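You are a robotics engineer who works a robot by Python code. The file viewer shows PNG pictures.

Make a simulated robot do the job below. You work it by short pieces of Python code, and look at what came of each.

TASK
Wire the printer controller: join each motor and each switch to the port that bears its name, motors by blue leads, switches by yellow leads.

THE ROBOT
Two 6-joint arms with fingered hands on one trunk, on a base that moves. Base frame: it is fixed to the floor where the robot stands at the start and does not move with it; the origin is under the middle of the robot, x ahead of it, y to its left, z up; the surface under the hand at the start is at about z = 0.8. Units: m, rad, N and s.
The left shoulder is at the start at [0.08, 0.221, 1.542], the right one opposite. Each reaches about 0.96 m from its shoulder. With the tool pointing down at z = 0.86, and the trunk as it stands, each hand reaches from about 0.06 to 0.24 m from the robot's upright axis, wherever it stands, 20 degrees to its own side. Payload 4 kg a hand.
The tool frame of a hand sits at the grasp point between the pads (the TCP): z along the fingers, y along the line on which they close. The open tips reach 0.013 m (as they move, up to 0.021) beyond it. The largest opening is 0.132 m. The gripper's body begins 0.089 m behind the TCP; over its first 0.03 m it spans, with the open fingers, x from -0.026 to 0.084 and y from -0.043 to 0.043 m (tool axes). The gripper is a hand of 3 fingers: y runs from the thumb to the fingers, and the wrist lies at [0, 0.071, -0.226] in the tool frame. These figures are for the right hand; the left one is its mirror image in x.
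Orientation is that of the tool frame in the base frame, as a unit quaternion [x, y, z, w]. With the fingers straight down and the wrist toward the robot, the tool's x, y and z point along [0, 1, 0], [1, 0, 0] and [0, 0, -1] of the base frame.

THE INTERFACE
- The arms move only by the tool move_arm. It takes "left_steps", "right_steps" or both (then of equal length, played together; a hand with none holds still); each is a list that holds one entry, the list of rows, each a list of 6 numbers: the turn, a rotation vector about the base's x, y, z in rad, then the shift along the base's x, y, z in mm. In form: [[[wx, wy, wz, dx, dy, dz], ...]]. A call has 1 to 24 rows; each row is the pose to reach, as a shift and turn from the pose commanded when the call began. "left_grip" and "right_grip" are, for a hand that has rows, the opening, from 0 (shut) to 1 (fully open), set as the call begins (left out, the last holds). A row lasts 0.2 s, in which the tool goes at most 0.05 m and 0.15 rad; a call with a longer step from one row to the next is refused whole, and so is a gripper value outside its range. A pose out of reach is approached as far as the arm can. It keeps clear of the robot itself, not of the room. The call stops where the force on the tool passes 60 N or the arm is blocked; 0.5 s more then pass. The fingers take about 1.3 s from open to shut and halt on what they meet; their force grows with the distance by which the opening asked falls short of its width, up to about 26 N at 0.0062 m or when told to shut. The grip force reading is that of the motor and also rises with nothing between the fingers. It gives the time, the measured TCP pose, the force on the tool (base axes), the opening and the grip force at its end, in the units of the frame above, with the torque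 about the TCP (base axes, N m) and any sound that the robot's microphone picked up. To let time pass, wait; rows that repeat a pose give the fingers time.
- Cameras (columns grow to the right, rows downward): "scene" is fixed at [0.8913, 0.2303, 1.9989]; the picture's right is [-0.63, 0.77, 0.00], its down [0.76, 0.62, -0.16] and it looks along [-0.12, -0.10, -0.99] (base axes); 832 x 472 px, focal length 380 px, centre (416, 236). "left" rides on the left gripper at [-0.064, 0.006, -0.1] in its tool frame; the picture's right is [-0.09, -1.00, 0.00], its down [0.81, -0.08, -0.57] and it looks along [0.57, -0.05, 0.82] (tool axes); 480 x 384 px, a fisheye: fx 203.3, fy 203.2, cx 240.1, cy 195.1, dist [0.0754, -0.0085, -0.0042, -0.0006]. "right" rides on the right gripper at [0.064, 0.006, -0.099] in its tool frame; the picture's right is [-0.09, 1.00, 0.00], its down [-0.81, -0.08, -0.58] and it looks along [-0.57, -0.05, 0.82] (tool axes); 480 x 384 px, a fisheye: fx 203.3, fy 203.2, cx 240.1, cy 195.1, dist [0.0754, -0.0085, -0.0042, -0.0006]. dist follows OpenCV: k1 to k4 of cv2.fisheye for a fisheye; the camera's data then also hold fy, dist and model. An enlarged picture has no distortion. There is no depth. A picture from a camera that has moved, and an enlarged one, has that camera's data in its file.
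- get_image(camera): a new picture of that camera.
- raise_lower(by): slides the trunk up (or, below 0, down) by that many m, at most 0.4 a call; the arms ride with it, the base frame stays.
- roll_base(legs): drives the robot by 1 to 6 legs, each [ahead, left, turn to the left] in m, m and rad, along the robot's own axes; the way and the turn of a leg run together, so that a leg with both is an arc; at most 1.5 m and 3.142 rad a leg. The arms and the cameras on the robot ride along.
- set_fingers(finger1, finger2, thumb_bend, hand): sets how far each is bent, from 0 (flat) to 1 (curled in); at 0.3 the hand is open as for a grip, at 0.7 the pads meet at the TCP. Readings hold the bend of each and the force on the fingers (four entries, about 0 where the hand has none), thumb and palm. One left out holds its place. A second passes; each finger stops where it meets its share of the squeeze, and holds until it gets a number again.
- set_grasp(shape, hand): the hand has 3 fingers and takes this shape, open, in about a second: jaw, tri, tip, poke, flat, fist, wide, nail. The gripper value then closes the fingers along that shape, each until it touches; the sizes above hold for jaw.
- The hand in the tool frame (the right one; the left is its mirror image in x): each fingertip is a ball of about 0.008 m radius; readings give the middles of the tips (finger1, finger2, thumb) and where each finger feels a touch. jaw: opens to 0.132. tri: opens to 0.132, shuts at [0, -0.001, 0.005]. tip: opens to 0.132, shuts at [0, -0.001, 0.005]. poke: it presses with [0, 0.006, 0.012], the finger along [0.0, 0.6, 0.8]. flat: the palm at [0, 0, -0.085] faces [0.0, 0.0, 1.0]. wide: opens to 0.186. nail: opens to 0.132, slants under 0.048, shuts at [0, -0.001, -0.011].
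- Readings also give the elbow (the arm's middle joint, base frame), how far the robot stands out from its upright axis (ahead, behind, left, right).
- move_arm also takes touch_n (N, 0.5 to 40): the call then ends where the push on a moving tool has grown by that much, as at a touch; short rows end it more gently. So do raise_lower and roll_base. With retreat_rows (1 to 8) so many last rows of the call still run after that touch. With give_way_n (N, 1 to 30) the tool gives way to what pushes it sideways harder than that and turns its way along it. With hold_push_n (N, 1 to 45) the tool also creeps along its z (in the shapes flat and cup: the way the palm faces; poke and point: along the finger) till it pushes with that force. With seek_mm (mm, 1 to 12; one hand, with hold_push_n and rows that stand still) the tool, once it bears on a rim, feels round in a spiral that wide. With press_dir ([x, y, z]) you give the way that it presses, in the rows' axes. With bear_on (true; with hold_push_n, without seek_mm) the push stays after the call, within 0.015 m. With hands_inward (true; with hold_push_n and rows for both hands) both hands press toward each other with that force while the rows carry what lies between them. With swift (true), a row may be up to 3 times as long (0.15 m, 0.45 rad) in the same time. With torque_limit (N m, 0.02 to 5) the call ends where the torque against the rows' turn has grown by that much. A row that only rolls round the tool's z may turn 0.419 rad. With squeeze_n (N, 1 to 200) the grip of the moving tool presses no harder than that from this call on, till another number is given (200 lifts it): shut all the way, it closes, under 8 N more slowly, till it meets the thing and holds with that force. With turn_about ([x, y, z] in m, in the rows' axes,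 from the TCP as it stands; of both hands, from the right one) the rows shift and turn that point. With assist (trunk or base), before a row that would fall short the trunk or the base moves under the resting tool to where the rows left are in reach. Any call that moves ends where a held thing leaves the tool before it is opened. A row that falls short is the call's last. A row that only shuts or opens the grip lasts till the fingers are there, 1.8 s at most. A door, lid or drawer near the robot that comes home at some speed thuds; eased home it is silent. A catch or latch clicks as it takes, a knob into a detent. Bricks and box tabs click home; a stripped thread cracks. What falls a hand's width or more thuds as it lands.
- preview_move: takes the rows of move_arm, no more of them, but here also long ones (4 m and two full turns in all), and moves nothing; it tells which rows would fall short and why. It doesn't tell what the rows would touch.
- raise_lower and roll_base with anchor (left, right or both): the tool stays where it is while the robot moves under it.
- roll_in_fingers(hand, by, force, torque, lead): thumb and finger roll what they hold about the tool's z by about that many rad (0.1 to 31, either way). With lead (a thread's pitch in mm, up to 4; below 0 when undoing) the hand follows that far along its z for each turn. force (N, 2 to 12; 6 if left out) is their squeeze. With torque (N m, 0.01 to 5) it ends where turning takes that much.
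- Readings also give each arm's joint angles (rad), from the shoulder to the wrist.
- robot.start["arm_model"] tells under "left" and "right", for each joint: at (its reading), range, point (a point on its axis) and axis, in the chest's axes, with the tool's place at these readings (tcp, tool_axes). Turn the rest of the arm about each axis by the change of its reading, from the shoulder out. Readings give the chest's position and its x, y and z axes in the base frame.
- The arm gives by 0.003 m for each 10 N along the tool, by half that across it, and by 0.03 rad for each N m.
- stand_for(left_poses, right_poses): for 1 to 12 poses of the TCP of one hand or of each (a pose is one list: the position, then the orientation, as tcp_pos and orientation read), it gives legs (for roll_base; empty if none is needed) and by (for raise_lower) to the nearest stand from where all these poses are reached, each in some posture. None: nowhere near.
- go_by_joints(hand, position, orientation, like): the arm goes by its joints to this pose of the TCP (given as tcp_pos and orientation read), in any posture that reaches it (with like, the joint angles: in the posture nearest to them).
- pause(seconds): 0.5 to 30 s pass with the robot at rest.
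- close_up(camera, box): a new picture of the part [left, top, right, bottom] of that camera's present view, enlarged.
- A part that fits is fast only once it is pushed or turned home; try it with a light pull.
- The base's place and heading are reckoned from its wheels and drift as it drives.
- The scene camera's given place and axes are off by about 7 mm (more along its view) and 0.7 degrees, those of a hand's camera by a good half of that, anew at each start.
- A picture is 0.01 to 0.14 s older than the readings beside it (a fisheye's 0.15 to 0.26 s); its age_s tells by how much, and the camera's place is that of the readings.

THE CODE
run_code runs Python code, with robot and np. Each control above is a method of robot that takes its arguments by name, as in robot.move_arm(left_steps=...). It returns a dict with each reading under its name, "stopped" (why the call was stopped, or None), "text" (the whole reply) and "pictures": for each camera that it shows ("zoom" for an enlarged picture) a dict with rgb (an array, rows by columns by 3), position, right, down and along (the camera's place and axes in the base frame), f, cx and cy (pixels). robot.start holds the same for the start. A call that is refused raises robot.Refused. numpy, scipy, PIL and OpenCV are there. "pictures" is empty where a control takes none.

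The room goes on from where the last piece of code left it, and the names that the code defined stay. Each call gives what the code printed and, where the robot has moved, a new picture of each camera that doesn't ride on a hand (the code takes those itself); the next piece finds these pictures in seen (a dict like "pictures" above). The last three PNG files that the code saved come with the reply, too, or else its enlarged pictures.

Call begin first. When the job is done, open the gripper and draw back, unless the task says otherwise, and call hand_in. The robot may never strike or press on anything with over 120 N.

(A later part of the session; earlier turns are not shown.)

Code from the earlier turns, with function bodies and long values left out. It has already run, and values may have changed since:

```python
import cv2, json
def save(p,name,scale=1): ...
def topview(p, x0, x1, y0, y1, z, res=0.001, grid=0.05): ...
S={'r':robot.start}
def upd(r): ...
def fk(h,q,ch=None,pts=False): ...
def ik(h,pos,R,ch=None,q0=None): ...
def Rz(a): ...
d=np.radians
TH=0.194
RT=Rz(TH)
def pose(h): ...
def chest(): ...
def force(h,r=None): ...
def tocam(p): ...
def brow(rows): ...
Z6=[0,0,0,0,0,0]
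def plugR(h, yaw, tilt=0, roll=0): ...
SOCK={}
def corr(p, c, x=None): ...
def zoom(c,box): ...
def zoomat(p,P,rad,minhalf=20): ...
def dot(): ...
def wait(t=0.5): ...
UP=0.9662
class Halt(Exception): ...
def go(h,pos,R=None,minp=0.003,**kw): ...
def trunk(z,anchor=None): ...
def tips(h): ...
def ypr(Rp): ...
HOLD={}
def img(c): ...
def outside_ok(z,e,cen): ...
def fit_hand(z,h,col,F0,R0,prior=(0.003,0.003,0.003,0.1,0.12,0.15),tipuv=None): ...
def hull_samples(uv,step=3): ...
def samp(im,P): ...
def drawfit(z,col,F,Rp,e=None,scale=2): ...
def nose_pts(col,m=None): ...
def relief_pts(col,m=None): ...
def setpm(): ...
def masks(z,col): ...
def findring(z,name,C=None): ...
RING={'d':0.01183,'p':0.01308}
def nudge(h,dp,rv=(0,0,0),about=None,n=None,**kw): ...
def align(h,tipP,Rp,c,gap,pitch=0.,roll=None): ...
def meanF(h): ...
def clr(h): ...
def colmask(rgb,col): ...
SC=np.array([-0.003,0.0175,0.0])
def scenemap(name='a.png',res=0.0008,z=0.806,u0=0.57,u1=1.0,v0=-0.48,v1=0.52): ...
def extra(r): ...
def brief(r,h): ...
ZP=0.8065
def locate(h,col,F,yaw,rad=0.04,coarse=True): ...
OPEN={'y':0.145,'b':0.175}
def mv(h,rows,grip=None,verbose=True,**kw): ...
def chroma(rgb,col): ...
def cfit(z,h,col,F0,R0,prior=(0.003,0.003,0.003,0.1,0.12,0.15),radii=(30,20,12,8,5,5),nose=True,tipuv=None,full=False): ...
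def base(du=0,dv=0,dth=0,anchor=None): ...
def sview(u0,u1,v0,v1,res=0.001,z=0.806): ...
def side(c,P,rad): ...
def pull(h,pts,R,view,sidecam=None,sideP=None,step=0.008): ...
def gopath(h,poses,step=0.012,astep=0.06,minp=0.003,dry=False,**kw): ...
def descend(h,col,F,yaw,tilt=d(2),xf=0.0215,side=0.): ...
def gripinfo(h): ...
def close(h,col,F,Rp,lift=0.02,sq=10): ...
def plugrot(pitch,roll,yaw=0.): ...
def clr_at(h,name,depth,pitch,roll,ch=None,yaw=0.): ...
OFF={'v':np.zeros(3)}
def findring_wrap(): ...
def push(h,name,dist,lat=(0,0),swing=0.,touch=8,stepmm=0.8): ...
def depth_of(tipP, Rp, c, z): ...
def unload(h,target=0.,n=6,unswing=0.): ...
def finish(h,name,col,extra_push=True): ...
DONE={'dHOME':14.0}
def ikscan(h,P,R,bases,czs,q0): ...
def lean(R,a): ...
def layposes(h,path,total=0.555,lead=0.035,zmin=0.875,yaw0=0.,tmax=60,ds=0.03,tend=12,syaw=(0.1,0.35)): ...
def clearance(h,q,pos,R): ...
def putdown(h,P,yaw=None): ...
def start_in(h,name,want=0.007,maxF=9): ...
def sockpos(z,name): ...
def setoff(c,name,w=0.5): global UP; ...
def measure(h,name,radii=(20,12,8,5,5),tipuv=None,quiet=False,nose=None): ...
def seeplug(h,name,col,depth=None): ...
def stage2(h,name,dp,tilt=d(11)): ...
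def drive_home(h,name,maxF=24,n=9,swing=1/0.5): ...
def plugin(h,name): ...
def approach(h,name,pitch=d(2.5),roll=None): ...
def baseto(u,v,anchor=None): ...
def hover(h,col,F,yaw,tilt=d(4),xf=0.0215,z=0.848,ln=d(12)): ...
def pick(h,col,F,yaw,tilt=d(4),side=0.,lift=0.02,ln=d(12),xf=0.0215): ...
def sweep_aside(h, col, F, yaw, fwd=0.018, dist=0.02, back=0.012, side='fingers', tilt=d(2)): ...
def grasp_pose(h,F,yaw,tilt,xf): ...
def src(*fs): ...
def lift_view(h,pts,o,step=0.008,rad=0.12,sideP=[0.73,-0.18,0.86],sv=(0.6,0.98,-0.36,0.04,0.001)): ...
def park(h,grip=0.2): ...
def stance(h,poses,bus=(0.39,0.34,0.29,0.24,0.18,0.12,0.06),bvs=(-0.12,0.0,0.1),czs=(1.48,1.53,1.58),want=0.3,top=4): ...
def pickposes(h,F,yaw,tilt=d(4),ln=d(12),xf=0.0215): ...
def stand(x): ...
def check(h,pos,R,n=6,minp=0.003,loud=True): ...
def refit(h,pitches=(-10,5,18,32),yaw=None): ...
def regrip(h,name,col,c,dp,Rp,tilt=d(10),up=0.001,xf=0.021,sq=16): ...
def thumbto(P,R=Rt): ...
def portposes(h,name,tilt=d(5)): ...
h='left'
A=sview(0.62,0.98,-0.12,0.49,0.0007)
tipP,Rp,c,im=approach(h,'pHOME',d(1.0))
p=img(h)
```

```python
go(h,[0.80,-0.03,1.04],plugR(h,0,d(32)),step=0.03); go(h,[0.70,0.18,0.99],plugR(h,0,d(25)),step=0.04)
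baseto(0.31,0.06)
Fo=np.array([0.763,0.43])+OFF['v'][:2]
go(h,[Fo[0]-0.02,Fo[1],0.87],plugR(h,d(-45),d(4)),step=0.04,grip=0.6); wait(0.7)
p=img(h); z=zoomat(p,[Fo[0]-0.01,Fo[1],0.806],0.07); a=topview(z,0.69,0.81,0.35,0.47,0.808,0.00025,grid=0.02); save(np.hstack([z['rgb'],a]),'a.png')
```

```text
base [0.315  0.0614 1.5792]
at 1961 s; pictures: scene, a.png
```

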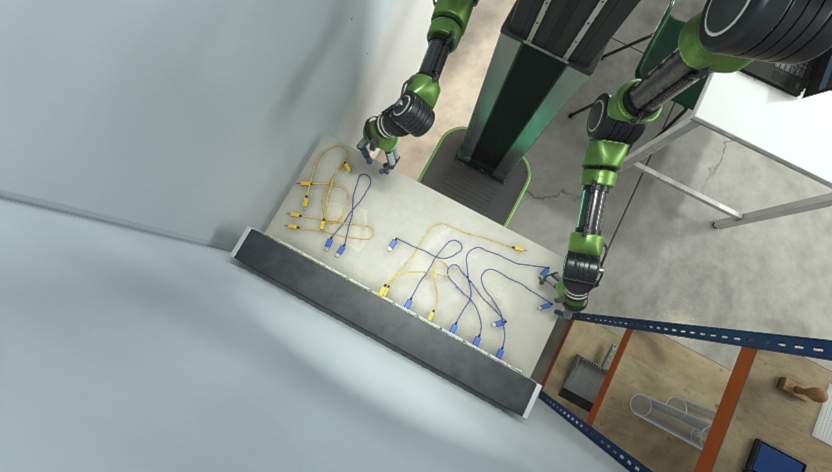

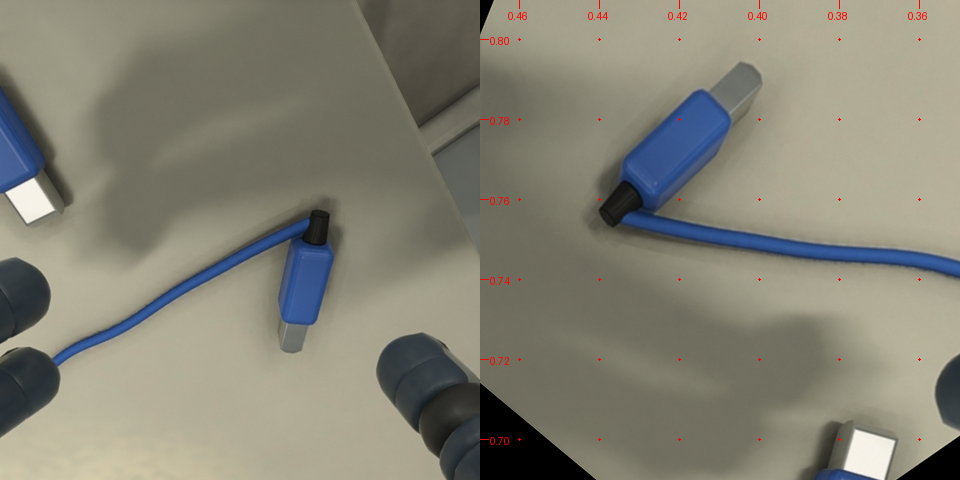

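```python
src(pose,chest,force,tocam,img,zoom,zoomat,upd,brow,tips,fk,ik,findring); print(TH,RT,SC); dot()
```

```text
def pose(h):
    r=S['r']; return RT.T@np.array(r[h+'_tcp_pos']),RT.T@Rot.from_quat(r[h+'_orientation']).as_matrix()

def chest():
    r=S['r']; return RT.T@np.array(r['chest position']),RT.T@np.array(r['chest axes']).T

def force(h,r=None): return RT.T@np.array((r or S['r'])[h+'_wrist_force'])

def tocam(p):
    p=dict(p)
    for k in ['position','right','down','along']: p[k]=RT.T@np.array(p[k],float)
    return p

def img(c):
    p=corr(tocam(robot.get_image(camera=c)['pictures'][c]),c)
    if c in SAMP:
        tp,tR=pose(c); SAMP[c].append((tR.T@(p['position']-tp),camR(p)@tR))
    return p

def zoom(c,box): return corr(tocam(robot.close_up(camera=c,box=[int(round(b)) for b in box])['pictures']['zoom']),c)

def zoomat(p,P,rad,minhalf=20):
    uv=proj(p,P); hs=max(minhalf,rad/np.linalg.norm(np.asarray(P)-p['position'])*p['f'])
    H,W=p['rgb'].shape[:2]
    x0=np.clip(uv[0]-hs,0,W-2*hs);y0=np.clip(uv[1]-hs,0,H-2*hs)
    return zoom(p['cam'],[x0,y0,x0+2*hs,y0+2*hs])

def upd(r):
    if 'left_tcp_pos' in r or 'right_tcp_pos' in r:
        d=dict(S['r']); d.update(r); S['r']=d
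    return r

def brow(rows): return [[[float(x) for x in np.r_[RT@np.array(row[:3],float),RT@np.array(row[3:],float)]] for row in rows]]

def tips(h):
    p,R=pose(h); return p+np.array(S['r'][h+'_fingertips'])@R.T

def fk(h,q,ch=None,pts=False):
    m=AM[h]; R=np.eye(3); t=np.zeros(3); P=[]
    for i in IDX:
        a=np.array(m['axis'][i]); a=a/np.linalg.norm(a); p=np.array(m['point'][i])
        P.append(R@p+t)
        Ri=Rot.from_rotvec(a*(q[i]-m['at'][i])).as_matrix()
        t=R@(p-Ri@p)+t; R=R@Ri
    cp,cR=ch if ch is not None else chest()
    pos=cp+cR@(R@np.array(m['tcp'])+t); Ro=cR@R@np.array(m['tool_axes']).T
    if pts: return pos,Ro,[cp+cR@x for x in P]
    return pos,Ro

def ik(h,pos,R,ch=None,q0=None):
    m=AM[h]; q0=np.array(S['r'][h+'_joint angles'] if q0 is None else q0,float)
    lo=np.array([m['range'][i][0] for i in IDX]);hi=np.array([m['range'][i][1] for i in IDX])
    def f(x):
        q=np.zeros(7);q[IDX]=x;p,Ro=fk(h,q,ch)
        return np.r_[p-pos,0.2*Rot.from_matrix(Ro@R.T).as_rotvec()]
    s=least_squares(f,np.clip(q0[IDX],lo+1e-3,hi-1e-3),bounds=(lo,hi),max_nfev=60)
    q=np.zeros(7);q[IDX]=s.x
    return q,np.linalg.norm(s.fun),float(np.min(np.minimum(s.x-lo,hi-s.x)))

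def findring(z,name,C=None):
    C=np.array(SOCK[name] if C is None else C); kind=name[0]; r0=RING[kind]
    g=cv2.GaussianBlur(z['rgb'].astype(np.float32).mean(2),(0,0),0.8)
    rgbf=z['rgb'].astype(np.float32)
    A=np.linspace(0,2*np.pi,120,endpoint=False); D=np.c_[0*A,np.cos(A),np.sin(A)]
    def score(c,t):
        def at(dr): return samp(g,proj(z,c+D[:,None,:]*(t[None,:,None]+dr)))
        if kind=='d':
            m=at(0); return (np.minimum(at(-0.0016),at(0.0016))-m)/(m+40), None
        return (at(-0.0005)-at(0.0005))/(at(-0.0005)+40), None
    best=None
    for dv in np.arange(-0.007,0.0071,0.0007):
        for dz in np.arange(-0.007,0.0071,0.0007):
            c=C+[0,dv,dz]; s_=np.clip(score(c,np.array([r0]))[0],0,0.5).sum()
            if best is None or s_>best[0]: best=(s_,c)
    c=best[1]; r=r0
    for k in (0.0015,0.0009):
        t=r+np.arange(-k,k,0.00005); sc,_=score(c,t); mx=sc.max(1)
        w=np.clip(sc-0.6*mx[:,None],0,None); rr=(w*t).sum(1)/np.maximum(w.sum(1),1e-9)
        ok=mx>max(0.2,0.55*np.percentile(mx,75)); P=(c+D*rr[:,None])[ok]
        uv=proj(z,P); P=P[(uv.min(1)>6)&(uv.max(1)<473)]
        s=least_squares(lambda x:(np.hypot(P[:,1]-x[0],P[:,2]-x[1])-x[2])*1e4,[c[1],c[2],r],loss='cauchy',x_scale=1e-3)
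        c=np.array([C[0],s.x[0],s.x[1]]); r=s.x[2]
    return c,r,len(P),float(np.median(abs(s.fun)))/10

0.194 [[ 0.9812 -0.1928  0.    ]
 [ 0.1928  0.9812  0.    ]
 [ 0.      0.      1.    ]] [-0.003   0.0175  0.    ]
at 1961 s; pictures: dot.png
```

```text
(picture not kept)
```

```python
def lookport(h,name,back=0.06):
    C=SOCK[name]+OFF['v']; s=1 if h=='left' else -1
    go(h,C+[-back,0,0.012],plugR(h,0,d(6)),step=0.03,astep=0.14,grip=0.6); wait(0.6)
    p=img(h); z=zoomat(p,C,0.035); c,r,n,rs=findring(z,name,C); k=RING[name[0]]/r
    c1=z['position']+(c-z['position'])*k
    z=zoomat(p,c1,0.03); c,r,n,rs=findring(z,name,c1); c2=z['position']+(c-z['position'])*RING[name[0]]/r
    print(name,((c1-SOCK[name])*1000).round(1),((c2-SOCK[name])*1000).round(1),n,round(rs,2)); return c2
go(h,[0.82,0.36,0.98],plugR(h,0,d(12)),step=0.04,astep=0.14)
cs={nm:lookport(h,nm,0.07) for nm in ['pSHOULDER','pELBOW','pLIFT','pRAM']}
A_=np.array([[SOCK[k][1],c[0],c[1]] for k,c in cs.items()]); sl=np.polyfit(A_[:,0],A_[:,1],1); print('slope',sl,np.degrees(sl[0])); dot()
```

```text
pSHOULDER [ 12.4 -21.5  -1.7] [ 12.5 -21.5  -1.7] 120 0.1
pELBOW [ 10.7 -23.4  -0.7] [ 10.8 -23.4  -0.7] 120 0.09
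pLIFT [  7.5 -22.2   0. ] [  7.8 -22.3  -0.2] 120 0.09
pRAM [  5.8 -22.5  -0.7] [  6.  -22.5  -0.8] 120 0.1
slope [0.0286 0.9681] 1.6366636627540787
at 1971 s; pictures: scene, dot.png
```

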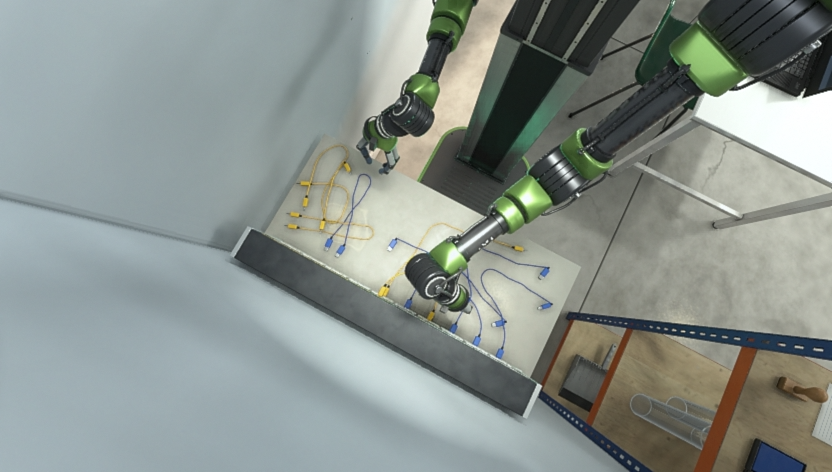

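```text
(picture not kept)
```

```python
RT0=Rz(0.194)
def tocam(p,c=None):
    p=dict(p); R_=RT0 if c=='scene' else RT
    for k in ['position','right','down','along']: p[k]=R_.T@np.array(p[k],float)
    return p
def img(c): return corr(tocam(robot.get_image(camera=c)['pictures'][c],c),c)
def zoom(c,box): return corr(tocam(robot.close_up(camera=c,box=[int(round(b)) for b in box])['pictures']['zoom'],c),c)
def reframe(cs):
    global TH,RT,UP
    A_=np.array([[SOCK[k][1],c[0]] for k,c in cs.items()]); a=np.polyfit(A_[:,0],A_[:,1],1)[0]
    TH-=a; RT=Rz(TH); OFF['v']=np.mean([Rz(a)@c-SOCK[k] for k,c in cs.items()],0); UP=0.9662+OFF['v'][0]
    print('TH',TH,'OFF',OFF['v'],'odometry heading',S['r']['robot x, y, heading'])
reframe(cs); print(chest())
go(h,[0.82,0.30,0.98],plugR(h,0,d(12)),step=0.04,astep=0.14)
go(h,[0.745,0.435,0.865],plugR(h,d(-45),d(4)),step=0.04,grip=0.6); wait(0.7)
p=img(h); z=zoomat(p,[0.755,0.435,0.806],0.07); a=topview(z,0.70,0.82,0.37,0.49,0.808,0.00025,grid=0.02); save(np.hstack([z['rgb'],a]),'a.png')
```

```text
TH 0.16543483033719125 OFF [ 0.0023  0.0054 -0.0009] odometry heading [0.3003, 0.121, 0.162]
(array([0.315 , 0.0712, 1.5783]), array([[ 1.    ,  0.0067,  0.0016],
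       [-0.0067,  1.    , -0.0007],
       [-0.0016,  0.0007,  1.    ]]))
at 1976 s; pictures: scene, a.png
```

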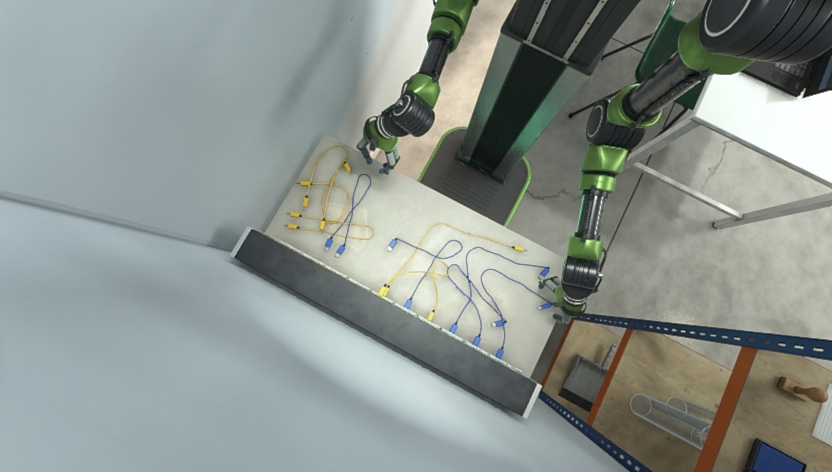

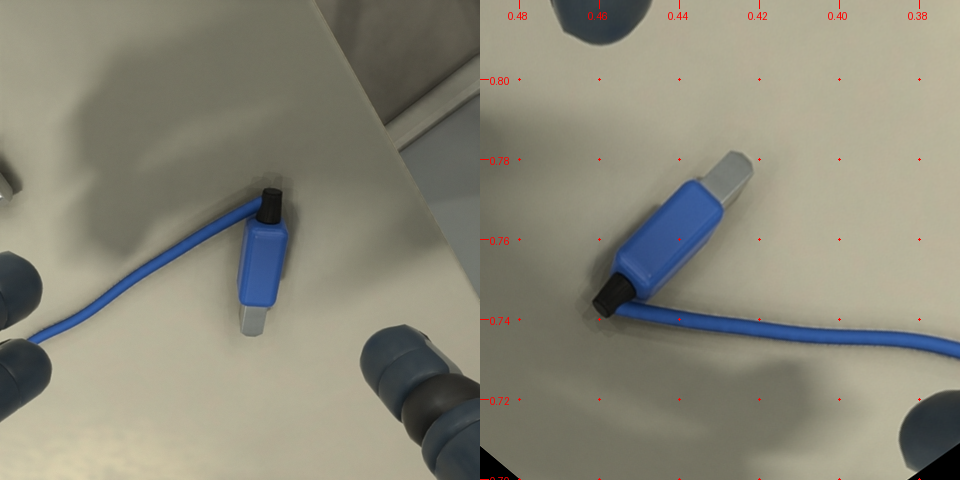

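```python
def tipover(h,F,yaw,by='fingers',xf=0.012,push=0.018,zt=0.8215,grip=0.5):
    s=1 if h=='left' else -1; R=plugR(h,yaw,d(2),-0.03*s); f=Rz(yaw)[:,0]; y=R[:,1]*[1,1,0]; y/=np.linalg.norm(y)
    mv(h,[Z6],grip=grip,verbose=False); T=np.array(S['r'][h+'_fingertips']); t=T[:2].mean(0) if by=='fingers' else T[2]; sg=1 if by=='fingers' else -1
    Q=np.array([F[0],F[1],zt])-f*xf+sg*y*0.0205; P=Q-R@t
    go(h,P+[0,0,0.025],R,step=0.012); go(h,P,R,step=0.004,touch_n=3)
    nudge(h,-sg*y*push,n=9,touch_n=4); go(h,pose(h)[0]+[0,0,0.03],R,step=0.008)
def topzoom(h,P,rad=0.07,w=0.06):
    wait(0.6); p=img(h); z=zoomat(p,[P[0],P[1],0.806],rad); a=topview(z,P[0]-w,P[0]+w,P[1]-w,P[1]+w,0.807,2*w/480,grid=0.02)
    return np.hstack([z['rgb'],cv2.resize(a,(480,480))])
tipover(h,[0.769,0.433],d(-42))
go(h,[0.75,0.44,0.865],plugR(h,d(-30),d(4)),step=0.02)
save(topzoom(h,[0.76,0.44]),'a.png')
```

```text
at 1986 s; pictures: scene, a.png
```

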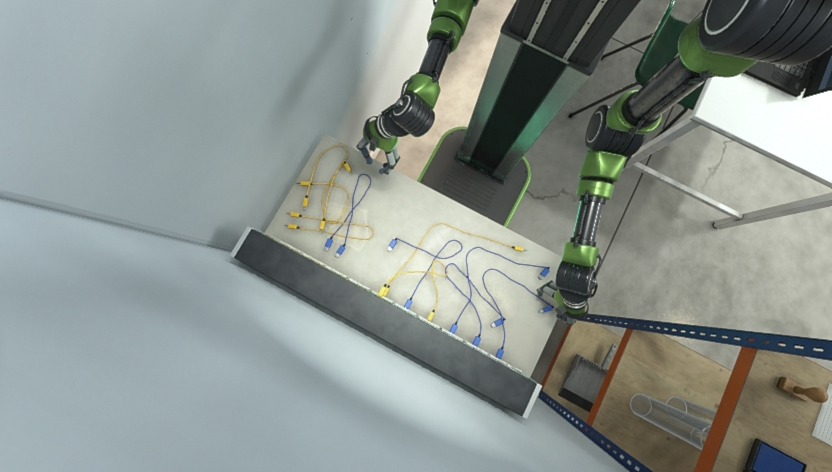

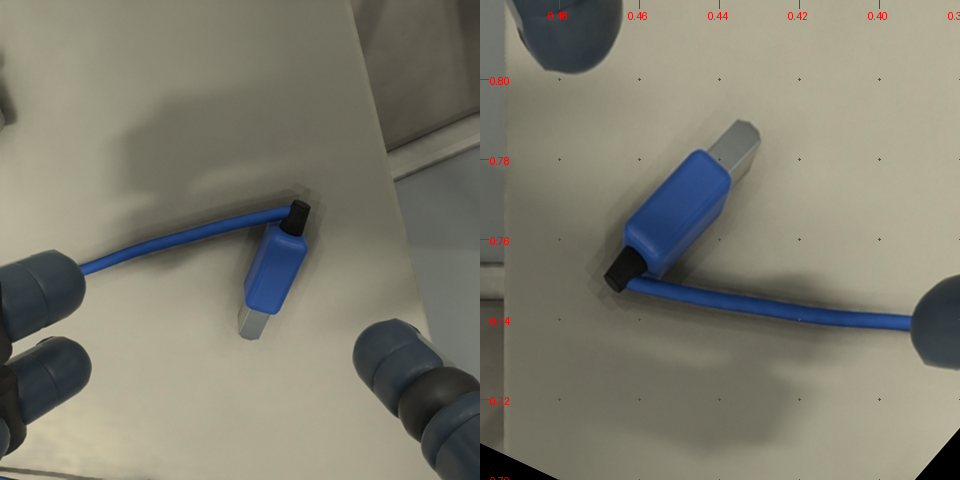

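```python
F=np.array([0.777,0.441,0.8085]); yaw=d(-39)
P,R=grasp_pose(h,F,yaw+d(8),d(2),0.014)
go(h,[P[0],P[1],0.845],R,step=0.012,grip=OPEN['b']+0.02); wait(0.6); i0=zoomat(img(h),F-Rz(yaw)[:,0]*0.014,0.04)['rgb']
go(h,[P[0],P[1],0.8195],R,step=0.003,touch_n=3); print(tips(h)[:,2]); wait(0.6); i1=zoomat(img(h),F-Rz(yaw)[:,0]*0.014,0.04)['rgb']
mv(h,[Z6],grip=0,squeeze_n=10,verbose=False); nudge(h,[0,0,0.02]); wait(0.6); i2=zoomat(img(h),pose(h)[0]-[0,0,0.008],0.04)['rgb']
print(S['r']['left_width']); save(np.hstack([i0,i1,i2]),'a.png',0.9)
```

```text
[0.8144 0.8151 0.8142]
0.011
at 1994 s; pictures: scene, a.png
```

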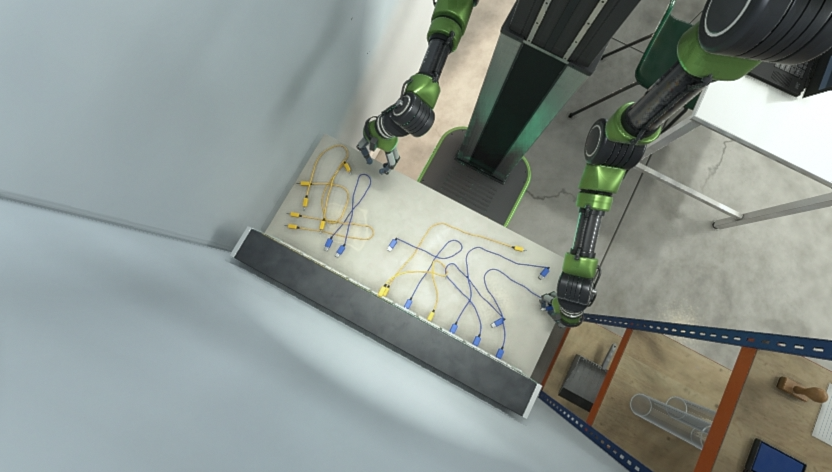

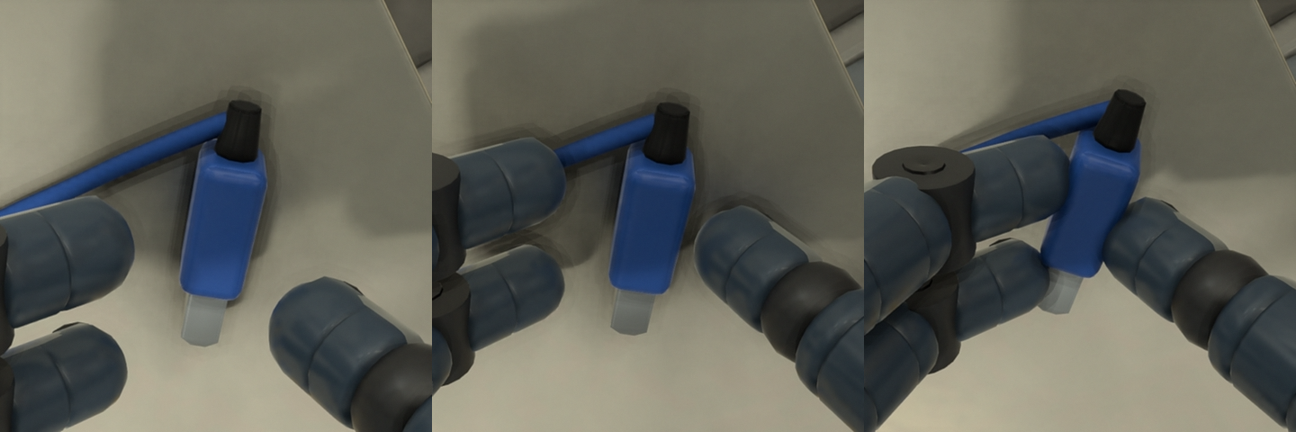

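```python
trunk(1.56,anchor='left')
gopath(h,[([0.79,0.44,0.845],plugR(h,d(10),d(2),-0.03)),([0.825,0.43,0.84],plugR(h,d(58),d(2),-0.03))],step=0.006,astep=0.1)
mv(h,[[0,0,0,0,0,-1.2*k] for k in range(1,23)],touch_n=2.5,verbose=False)
mv(h,[Z6],grip=OPEN['b']+0.05,verbose=False); nudge(h,[0,0,0.035],n=6); mv(h,[Z6],grip=0.5,verbose=False)
save(topzoom(h,[0.825,0.43]),'a.png')
```

```text
left pos [0.826  0.4285 0.8192] F [-0.1  0.1  0.3] w 0.0111 g 10.1 stop=stopped in row 20 (left hand): the force on the tool changed
at 2008 s; pictures: scene, a.png
```

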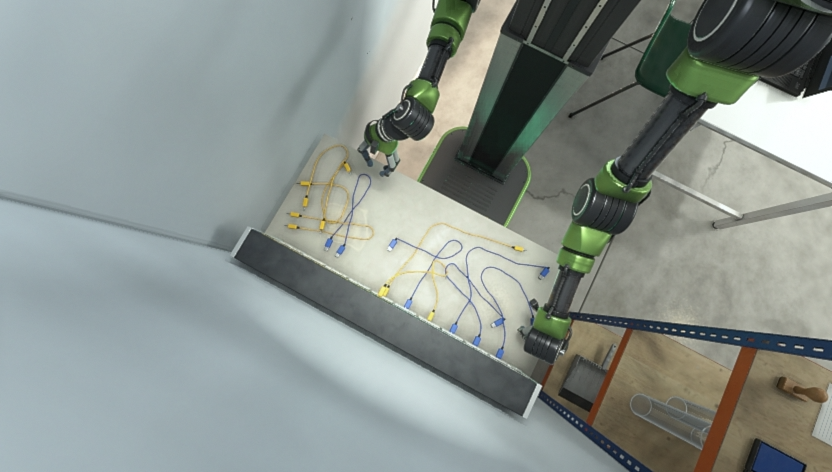

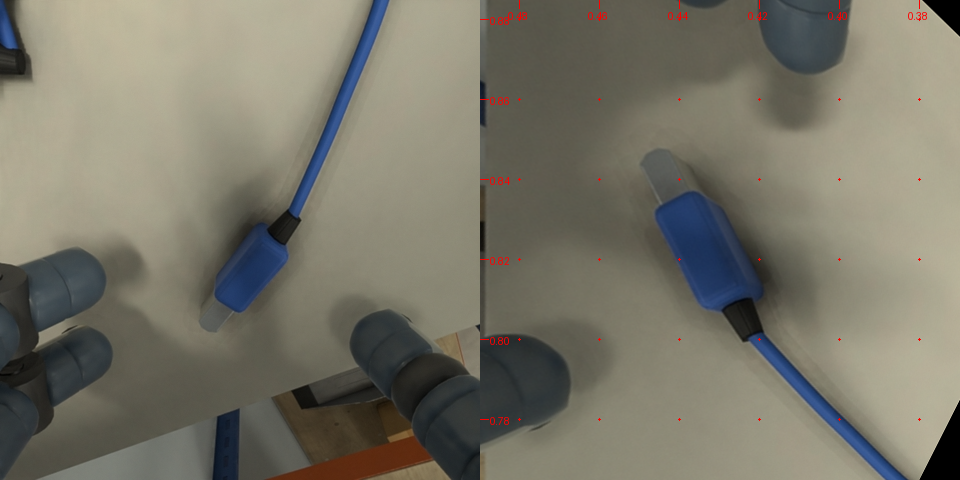

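```python
F=np.array([0.8345,0.439,0.8085]); yaw=d(29); f_=Rz(yaw)[:,0]; l_=Rz(yaw)[:,1]
mv(h,[Z6],grip=0.5,verbose=False); th=np.array(S['r'][h+'_fingertips'][2]); Rt=plugR(h,yaw,d(3),d(-14))
print((Rt@np.array(S['r'][h+'_fingertips']).T).T)
Q=F-f_*0.014+l_*0.002
go(h,np.array([Q[0],Q[1],0.838])-Rt@th,Rt,step=0.01); wait(0.6); V=[zoomat(img(h),Q,0.04)['rgb']]
mv(h,[[0,0,0,0,0,-0.8*k] for k in range(1,21)],touch_n=1.5,verbose=False); print(tips(h)[2],meanF(h))
mv(h,[[0,0,0,0,0,-0.8]],verbose=False); print(meanF(h)); V.append(zoomat(img(h),Q,0.04)['rgb'])
rows=[np.r_[0,0,0,-l_[:2]*s_,z_] for s_,z_ in [(1.5,0.4),(3,0.8),(4.5,1.1),(6,1.3),(7.5,1.4),(9,1.3),(10.5,1.0),(12,0.6),(13.5,0.1),(15,-0.5),(16.5,-1.2),(18,-2)]]
mv(h,rows,touch_n=6,verbose=False); print(meanF(h)); V.append(zoomat(img(h),Q,0.04)['rgb'])
nudge(h,[0,0,0.03],n=6); go(h,[0.815,0.42,0.865],plugR(h,d(20),d(4)),step=0.02)
save(np.vstack([np.hstack(V),np.hstack([topzoom(h,[0.825,0.42]),0*V[0]])]),'a.png',0.8)
```

```text
[[ 0.0092 -0.042   0.0045]
 [ 0.0302 -0.0302  0.0055]
 [-0.0187  0.0351 -0.0148]]
left pos [0.8392 0.3985 0.8431] F [-0.8 -0.4 -0.1] w 0.0656 g 0.1 stop=stopped in row 18 (left hand): the force on the tool changed 
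[0.8205 0.4335 0.8294] [-0.5098 -0.6246  0.4   ]
[ 0.1808 -0.1316  2.5   ]
[-0.9534  0.362   0.6   ]
at 2022 s; pictures: scene, a.png
```

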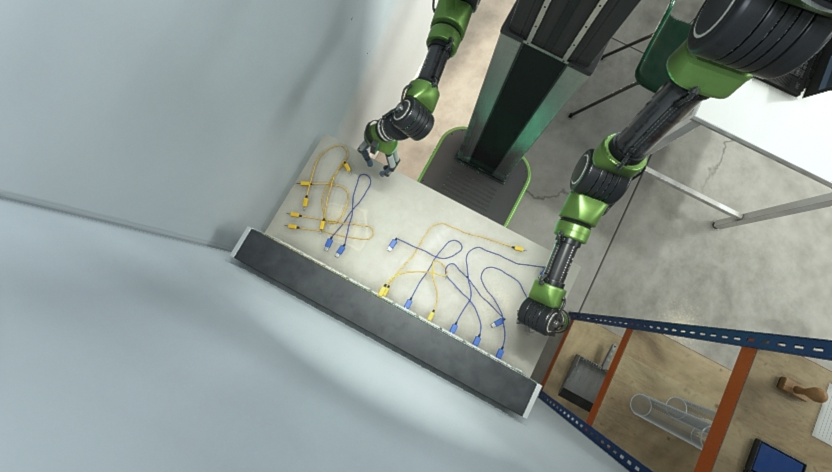

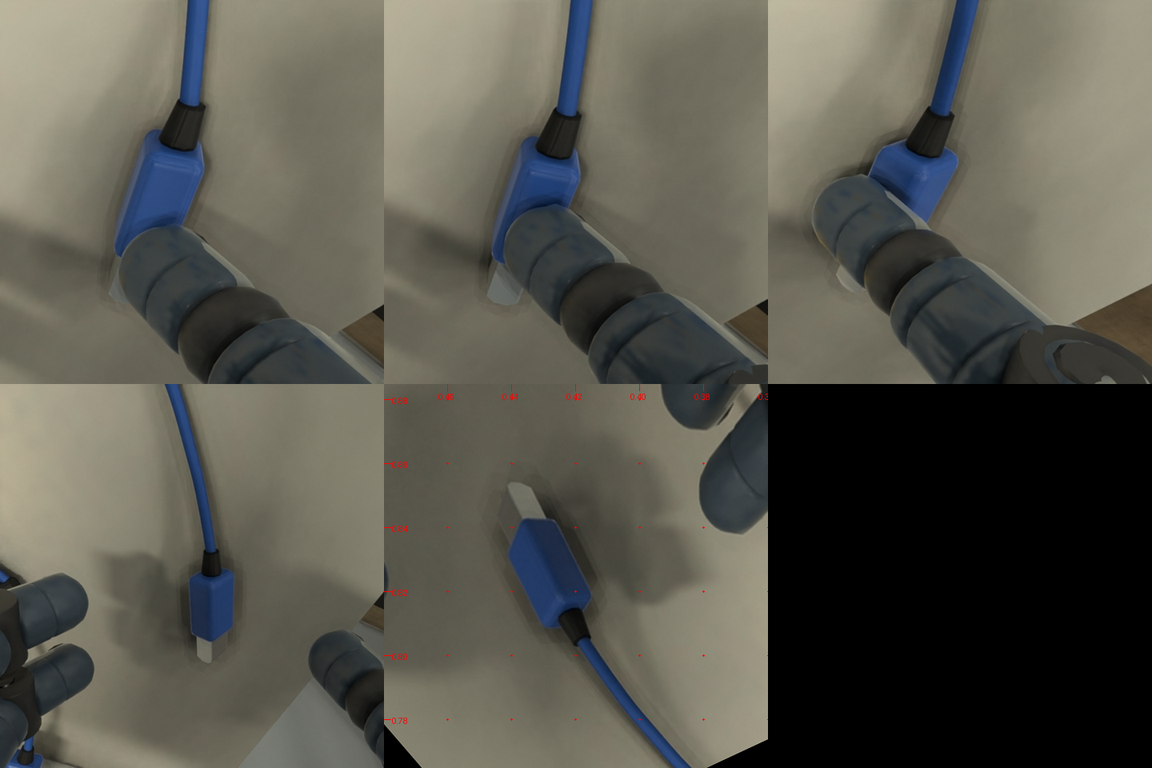

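```python
F=np.array([0.839,0.434,0.8085]); yaw=d(26); f_=Rz(yaw)[:,0]; l_=Rz(yaw)[:,1]
mv(h,[Z6],grip=0.5,verbose=False); th=np.array(S['r'][h+'_fingertips'][2]); Rt=plugR(h,yaw,d(3),d(-14))
Q=F-f_*0.014+l_*0.003
go(h,np.array([Q[0],Q[1],0.840])-Rt@th,Rt,step=0.01); wait(0.6); V=[zoomat(img(h),Q,0.04)['rgb']]
mv(h,[[0,0,0,0,0,-0.8*k] for k in range(1,21)],touch_n=1.5,verbose=False); print(tips(h)[2],meanF(h))
mv(h,[[0,0,0,0,0,-0.8]],verbose=False); print(meanF(h)); V.append(zoomat(img(h),Q,0.04)['rgb'])
rows=[np.r_[0,0,0,-l_[:2]*s_,z_] for s_,z_ in [(1.5,0),(3,-0.2),(4.5,-0.6),(6,-1.1),(7.5,-1.7),(9,-2.4),(10.5,-3.2),(12,-4),(13.5,-4.8),(15,-5.6)]]
mv(h,rows,touch_n=5,verbose=False); print(meanF(h),tips(h)[2]); V.append(zoomat(img(h),Q,0.04)['rgb'])
nudge(h,[0,0,0.03],n=6); go(h,[0.815,0.415,0.865],plugR(h,d(20),d(4)),step=0.02)
save(np.vstack([np.hstack(V),np.hstack([topzoom(h,[0.825,0.42]),0*V[0]])]),'a.png',0.8)
```

```text
left pos [0.8397 0.3959 0.8388] F [-0.2  0.   0.1] w 0.0663 g 0.0 stop=stopped in row 20 (left hand): the force on the tool changed 
[0.8224 0.4315 0.825 ] [ 0.9042 -0.0496  0.    ]
[-0.7893 -0.4765  1.8   ]
left pos [0.8444 0.3898 0.8372] F [-0.1 -0.4 -0.1] w 0.0650 g 0.1 stop=stopped in row 8 (left hand): the force on the tool changed  
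[1.003  0.5422 3.5   ] [0.8271 0.4254 0.8241]
at 2037 s; pictures: scene, a.png
```

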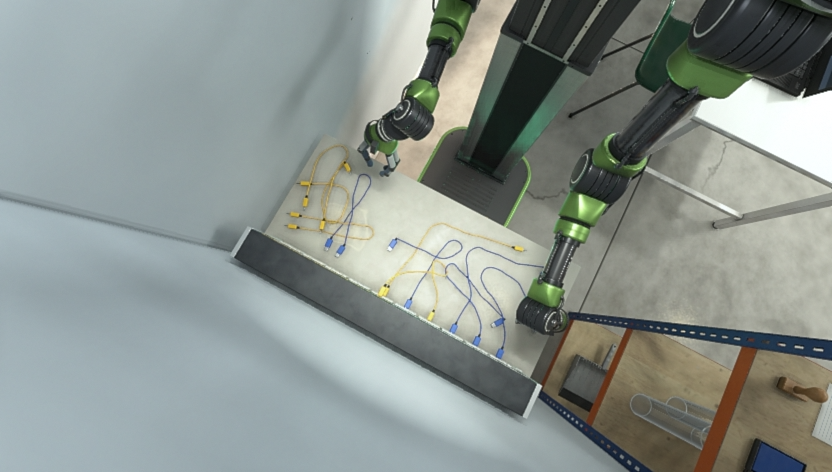

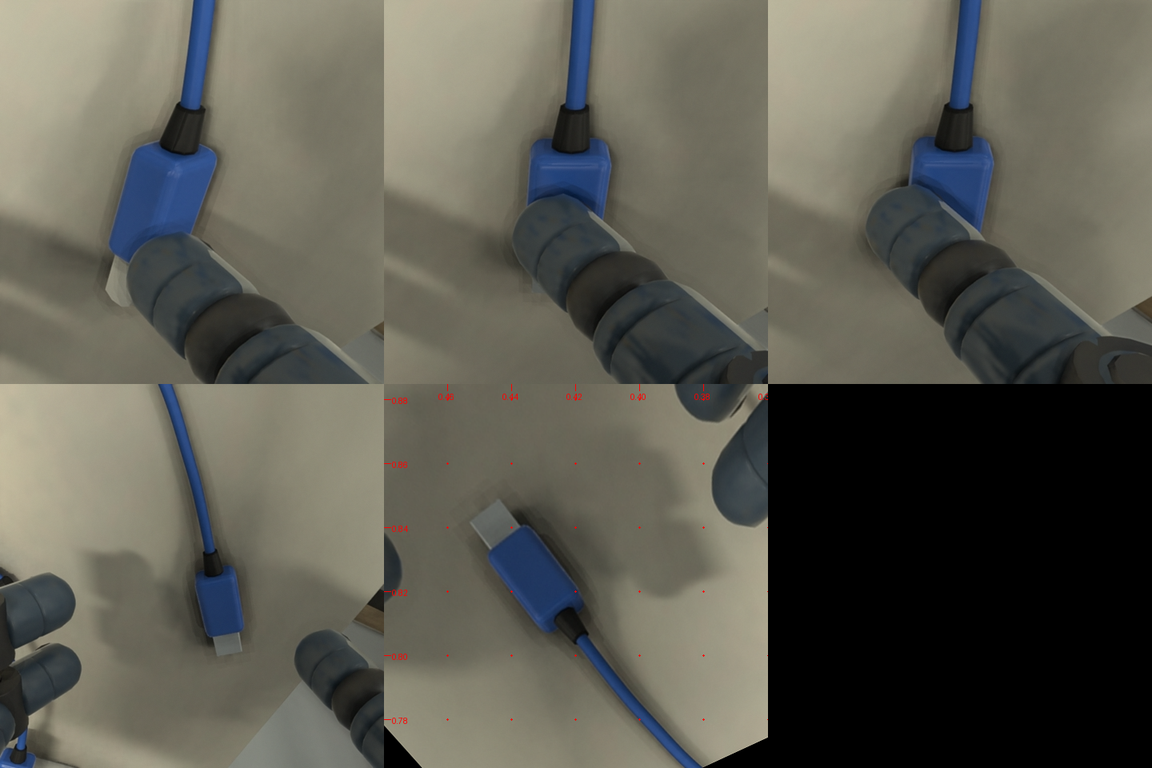

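```python
def pick_here(h,col,F,yaw,tilt=d(4),xf=0.0215,side=0.,lift=0.02):
    F=np.array([F[0],F[1],ZP]); P,R=grasp_pose(h,F,yaw,tilt,xf)
    go(h,[P[0],P[1],0.846],R,step=0.013,astep=0.12,grip=OPEN[col]+0.08); wait(0.6)
    F,Rp,im0=locate(h,col,F,yaw); yaw=np.radians(ypr(Rp)[0])
    F,Rp,im1=descend(h,col,F,yaw,tilt=tilt,xf=xf,side=side)
    if tips(h)[:,2].min()>0.8125: save(np.hstack([im0,im1]),'a.png',0.8); raise Halt('stopped high')
    tipP,Rp,c,im2,z=close(h,col,F,Rp,lift=lift)
    save(np.hstack([im0,im1,im2]),'a.png',0.8); return im2
def toport(h,name,via=(),tilt=d(6)):
    s=1 if h=='left' else -1; C=SOCK[name]+OFF['v']
    gopath(h,list(via)+[(C+[-0.095,0,0.015],plugR(h,-s*d(8),tilt,-0.03*s))],step=0.007,astep=0.08,touch_n=4); wait(0.6)
    tipP,Rp,c,im,z=measure(h,None,radii=(30,20,12,8,5,5)); gripinfo(h); print('in tool',ypr(plugR(h,0,0)@HOLD[h]['R']).round(1),'F',force(h).round(1))
    return im
im2=pick_here(h,'b',[0.836,0.440],d(33))
trunk(1.58,anchor='left')
im=toport(h,'pLIFT',via=[([0.82,0.40,0.90],plugR(h,d(15),d(8))),([0.84,0.30,0.98],plugR(h,d(-5),d(8)))])
A=sview(0.62,0.98,-0.05,0.49,0.0007); save(np.hstack([A,cv2.resize(im,(A.shape[0],A.shape[0]))]),'b.png')
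```

```text
plug [0.8352 0.4432 0.8059] [37.2 -2.5 -0.8] res 0.43 n 246
  plug [0.8355 0.4429 0.8062] [37.5 -1.4  0. ] res 0.46 n 264
left pos [0.8194 0.4287 0.8158] F [0.3 0.7 0.4] w 0.0233 g 0.2 stop=stopped in row 15 (left hand): the force on the tool changed 
  tip heights [0.8097 0.8125 0.8108] ff [0.0, 0.1, 0.0, 0.1, 2.0, 0.0] F [-0.5  1.4  1.1]
  plug [0.8332 0.442  0.8063] [37.4 -0.9  0.3] res 0.49 n 251
  plug front in tool [17.7 -5.2 10.5] tips y [ 0.0201  0.0193 -0.0198]
front-tcp [16.5 12.9 -8.9] ypr [40.6 -1.1 -0.4] res 0.61 n 185
  w 0.0123 ff [3.1 4.  6.5] tips in plug frame [[-35.2, -8.7, 3.3], [-11.6, -14.4, 4.2], [-18.0, 15.5, 5.2]]
front-tcp [22.6 -0.8 -7.5] ypr [3.3 1.7 0.3] res 0.53 n 183
  w 0.0123 ff [2.8 4.  6.5] tips in plug frame [[-36.5, -7.6, 3.4], [-12.8, -13.4, 4.0], [-19.2, 16.7, 4.5]]
in tool [11.4 -3.8  3.4] F [ 0.1  0.4 -0.6]
at 2064 s; pictures: scene, a.png, b.png
```

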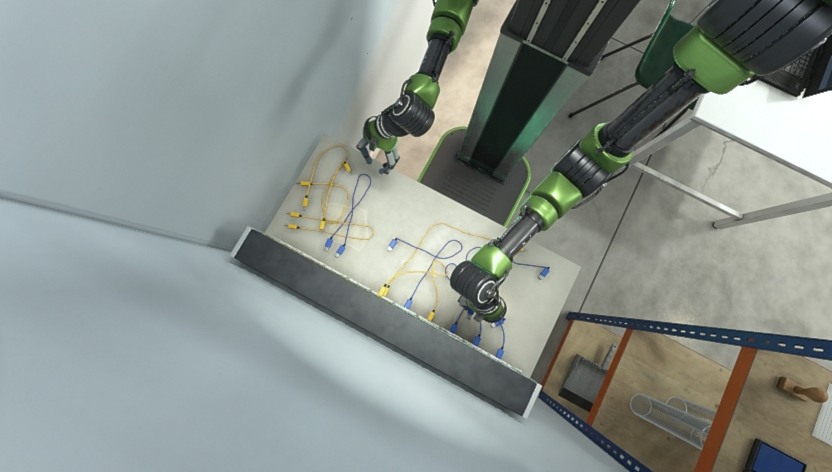

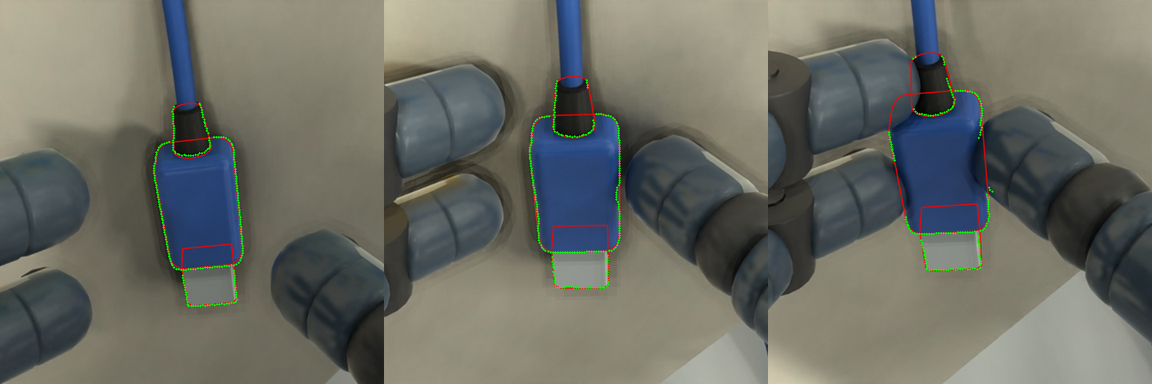

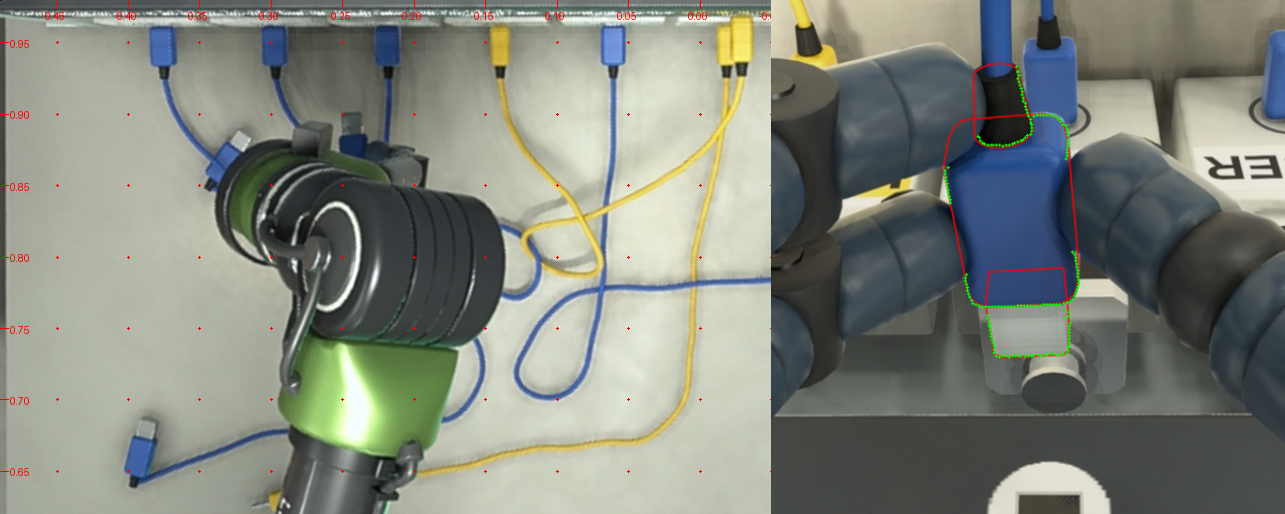

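```python
plugin('left','pLIFT'); print(DONE)
```

```text
front-tcp [23.1  0.4 -7.5] ypr [-0.3  1.2 -1.8] res 0.52 n 186 | ring r 13.00 n 105 off [ 3.   6.1 -1.2] | tip-sock [-15.5   1.3  -0.4]
front-tcp [20.8 -1.2 -8.2] ypr [0.3 0.7 0.8] res 0.49 n 182 | ring r 13.10 n 100 off [ 2.   4.4 -0.8] | tip-sock [-3.9  0.6  1. ]
left pos [0.9351 0.2211 0.9845] F [-2.8  1.5 -0.2] w 0.0124 g 10.5 stop=stopped in row 9 (left hand): the force on the tool changed  
  F [-2.4  1.   0.6] clear 16.2
  depth 3.1 ypr [1.5 5.5 1.1] tip-sock [0.9 0.2 2.3]
  F [-4.5  0.1  0.6] clear 14.2
  depth 3.3 ypr [1.1 4.3 1.4] tip-sock [1.3 0.2 2.1]
  F [-4.7  0.2 -0.5] clear 13.1
  depth 5.8 ypr [1.  2.9 1.1] tip-sock [3.7 0.2 2.3]
  F [-9.  -0.5  0.1] clear 12.4
  depth 6.2 ypr [ 0.7  3.3 -0.2] tip-sock [4.3 0.2 2.2]
  in socket: depth 6.6 of 12.6 ypr [0.8 2.6 0.3] res 0.30 ring n 88
  in socket: depth 6.5 of 12.6 ypr [1.  2.5 0.3] res 0.36 ring n 88
  regrip error [-0.6 -3.1  2.5]
  F after closing [-0.1  0.1  0.4]
  w 0.0124 ff [5.8 4.8 9.7] tips in plug frame [[-33.6, -9.4, 0.7], [-10.3, -13.7, 1.5], [-16.3, 15.9, 2.5]]
  F [-6.8  0.9 -0.1] clear 8.8
  depth 6.8 ypr [0.7 2.3 0. ] snap False
  F [-9.9  1.5 -0.6] clear 8.0
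  depth 7.3 ypr [ 0.4  2.2 -0.2] snap False
  F [-14.5  -0.4   0.7] clear 7.1
  depth 8.0 ypr [0.4 2.1 0.7] snap False
  F [-15.5  -1.   -0.2] clear 8.0
  depth 8.8 ypr [0.3 1.6 1. ] snap False
['heard: snap']
  F [-12.9  -0.4  -0.3] clear 2.8
  depth 12.1 ypr [0.2 1.7 1.5] snap True
  F [-17.5  -0.7  -0.5] clear 2.3
  depth 12.3 ypr [0.1 0.7 2.1] snap False
  pull test [ 2.4 -0.   0.2]
  in socket: depth 12.8 of 12.6 ypr [0.1 0.3 3.6] res 0.45 ring n 88
{'dHOME': 14.0, 'dPROBE': np.float64(13.9), 'dLIFT': np.float64(12.2), 'dAUGER': np.float64(12.5), 'dSHOULDER': np.float64(12.6), 'dELBOW': np.float64(12.5), 'pHOME': np.float64(14.1), 'pLIFT': np.float64(12.8)}
at 2109 s; pictures: scene, a.png
```

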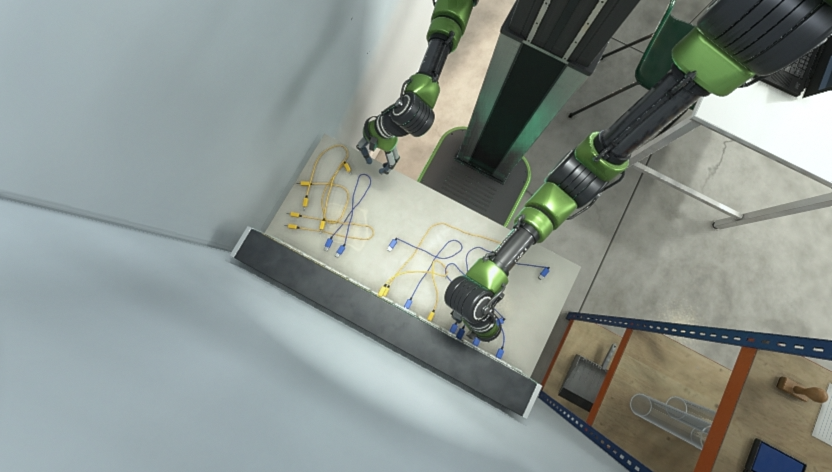

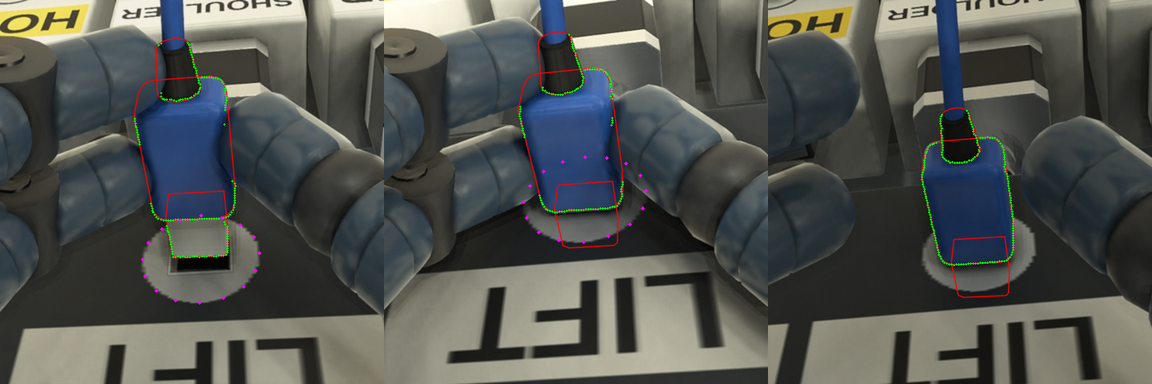

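```python
def retreat(h):
    p0,R0=pose(h); go(h,[0.86,p0[1],1.04],plugR(h,0,d(22)),step=0.025); go(h,[0.76,p0[1],1.04],plugR(h,0,d(32)),step=0.035)
go(h,[0.86,0.24,1.04],plugR(h,0,d(22)),step=0.025); go(h,[0.78,0.42,1.0],plugR(h,d(-35),d(25)),step=0.04,astep=0.14,grip=0.9); wait(0.6)
b=side(h,[0.85,0.25,0.88],0.16)
go(h,[0.72,0.47,1.0],plugR(h,d(-10),d(15)),step=0.04,astep=0.14); wait(0.5)
A=sview(0.62,0.98,-0.1,0.49,0.0006); save(np.hstack([A,cv2.resize(b,(A.shape[0],A.shape[0]))]),'a.png')
```

```text
at 2115 s; pictures: scene, a.png
```

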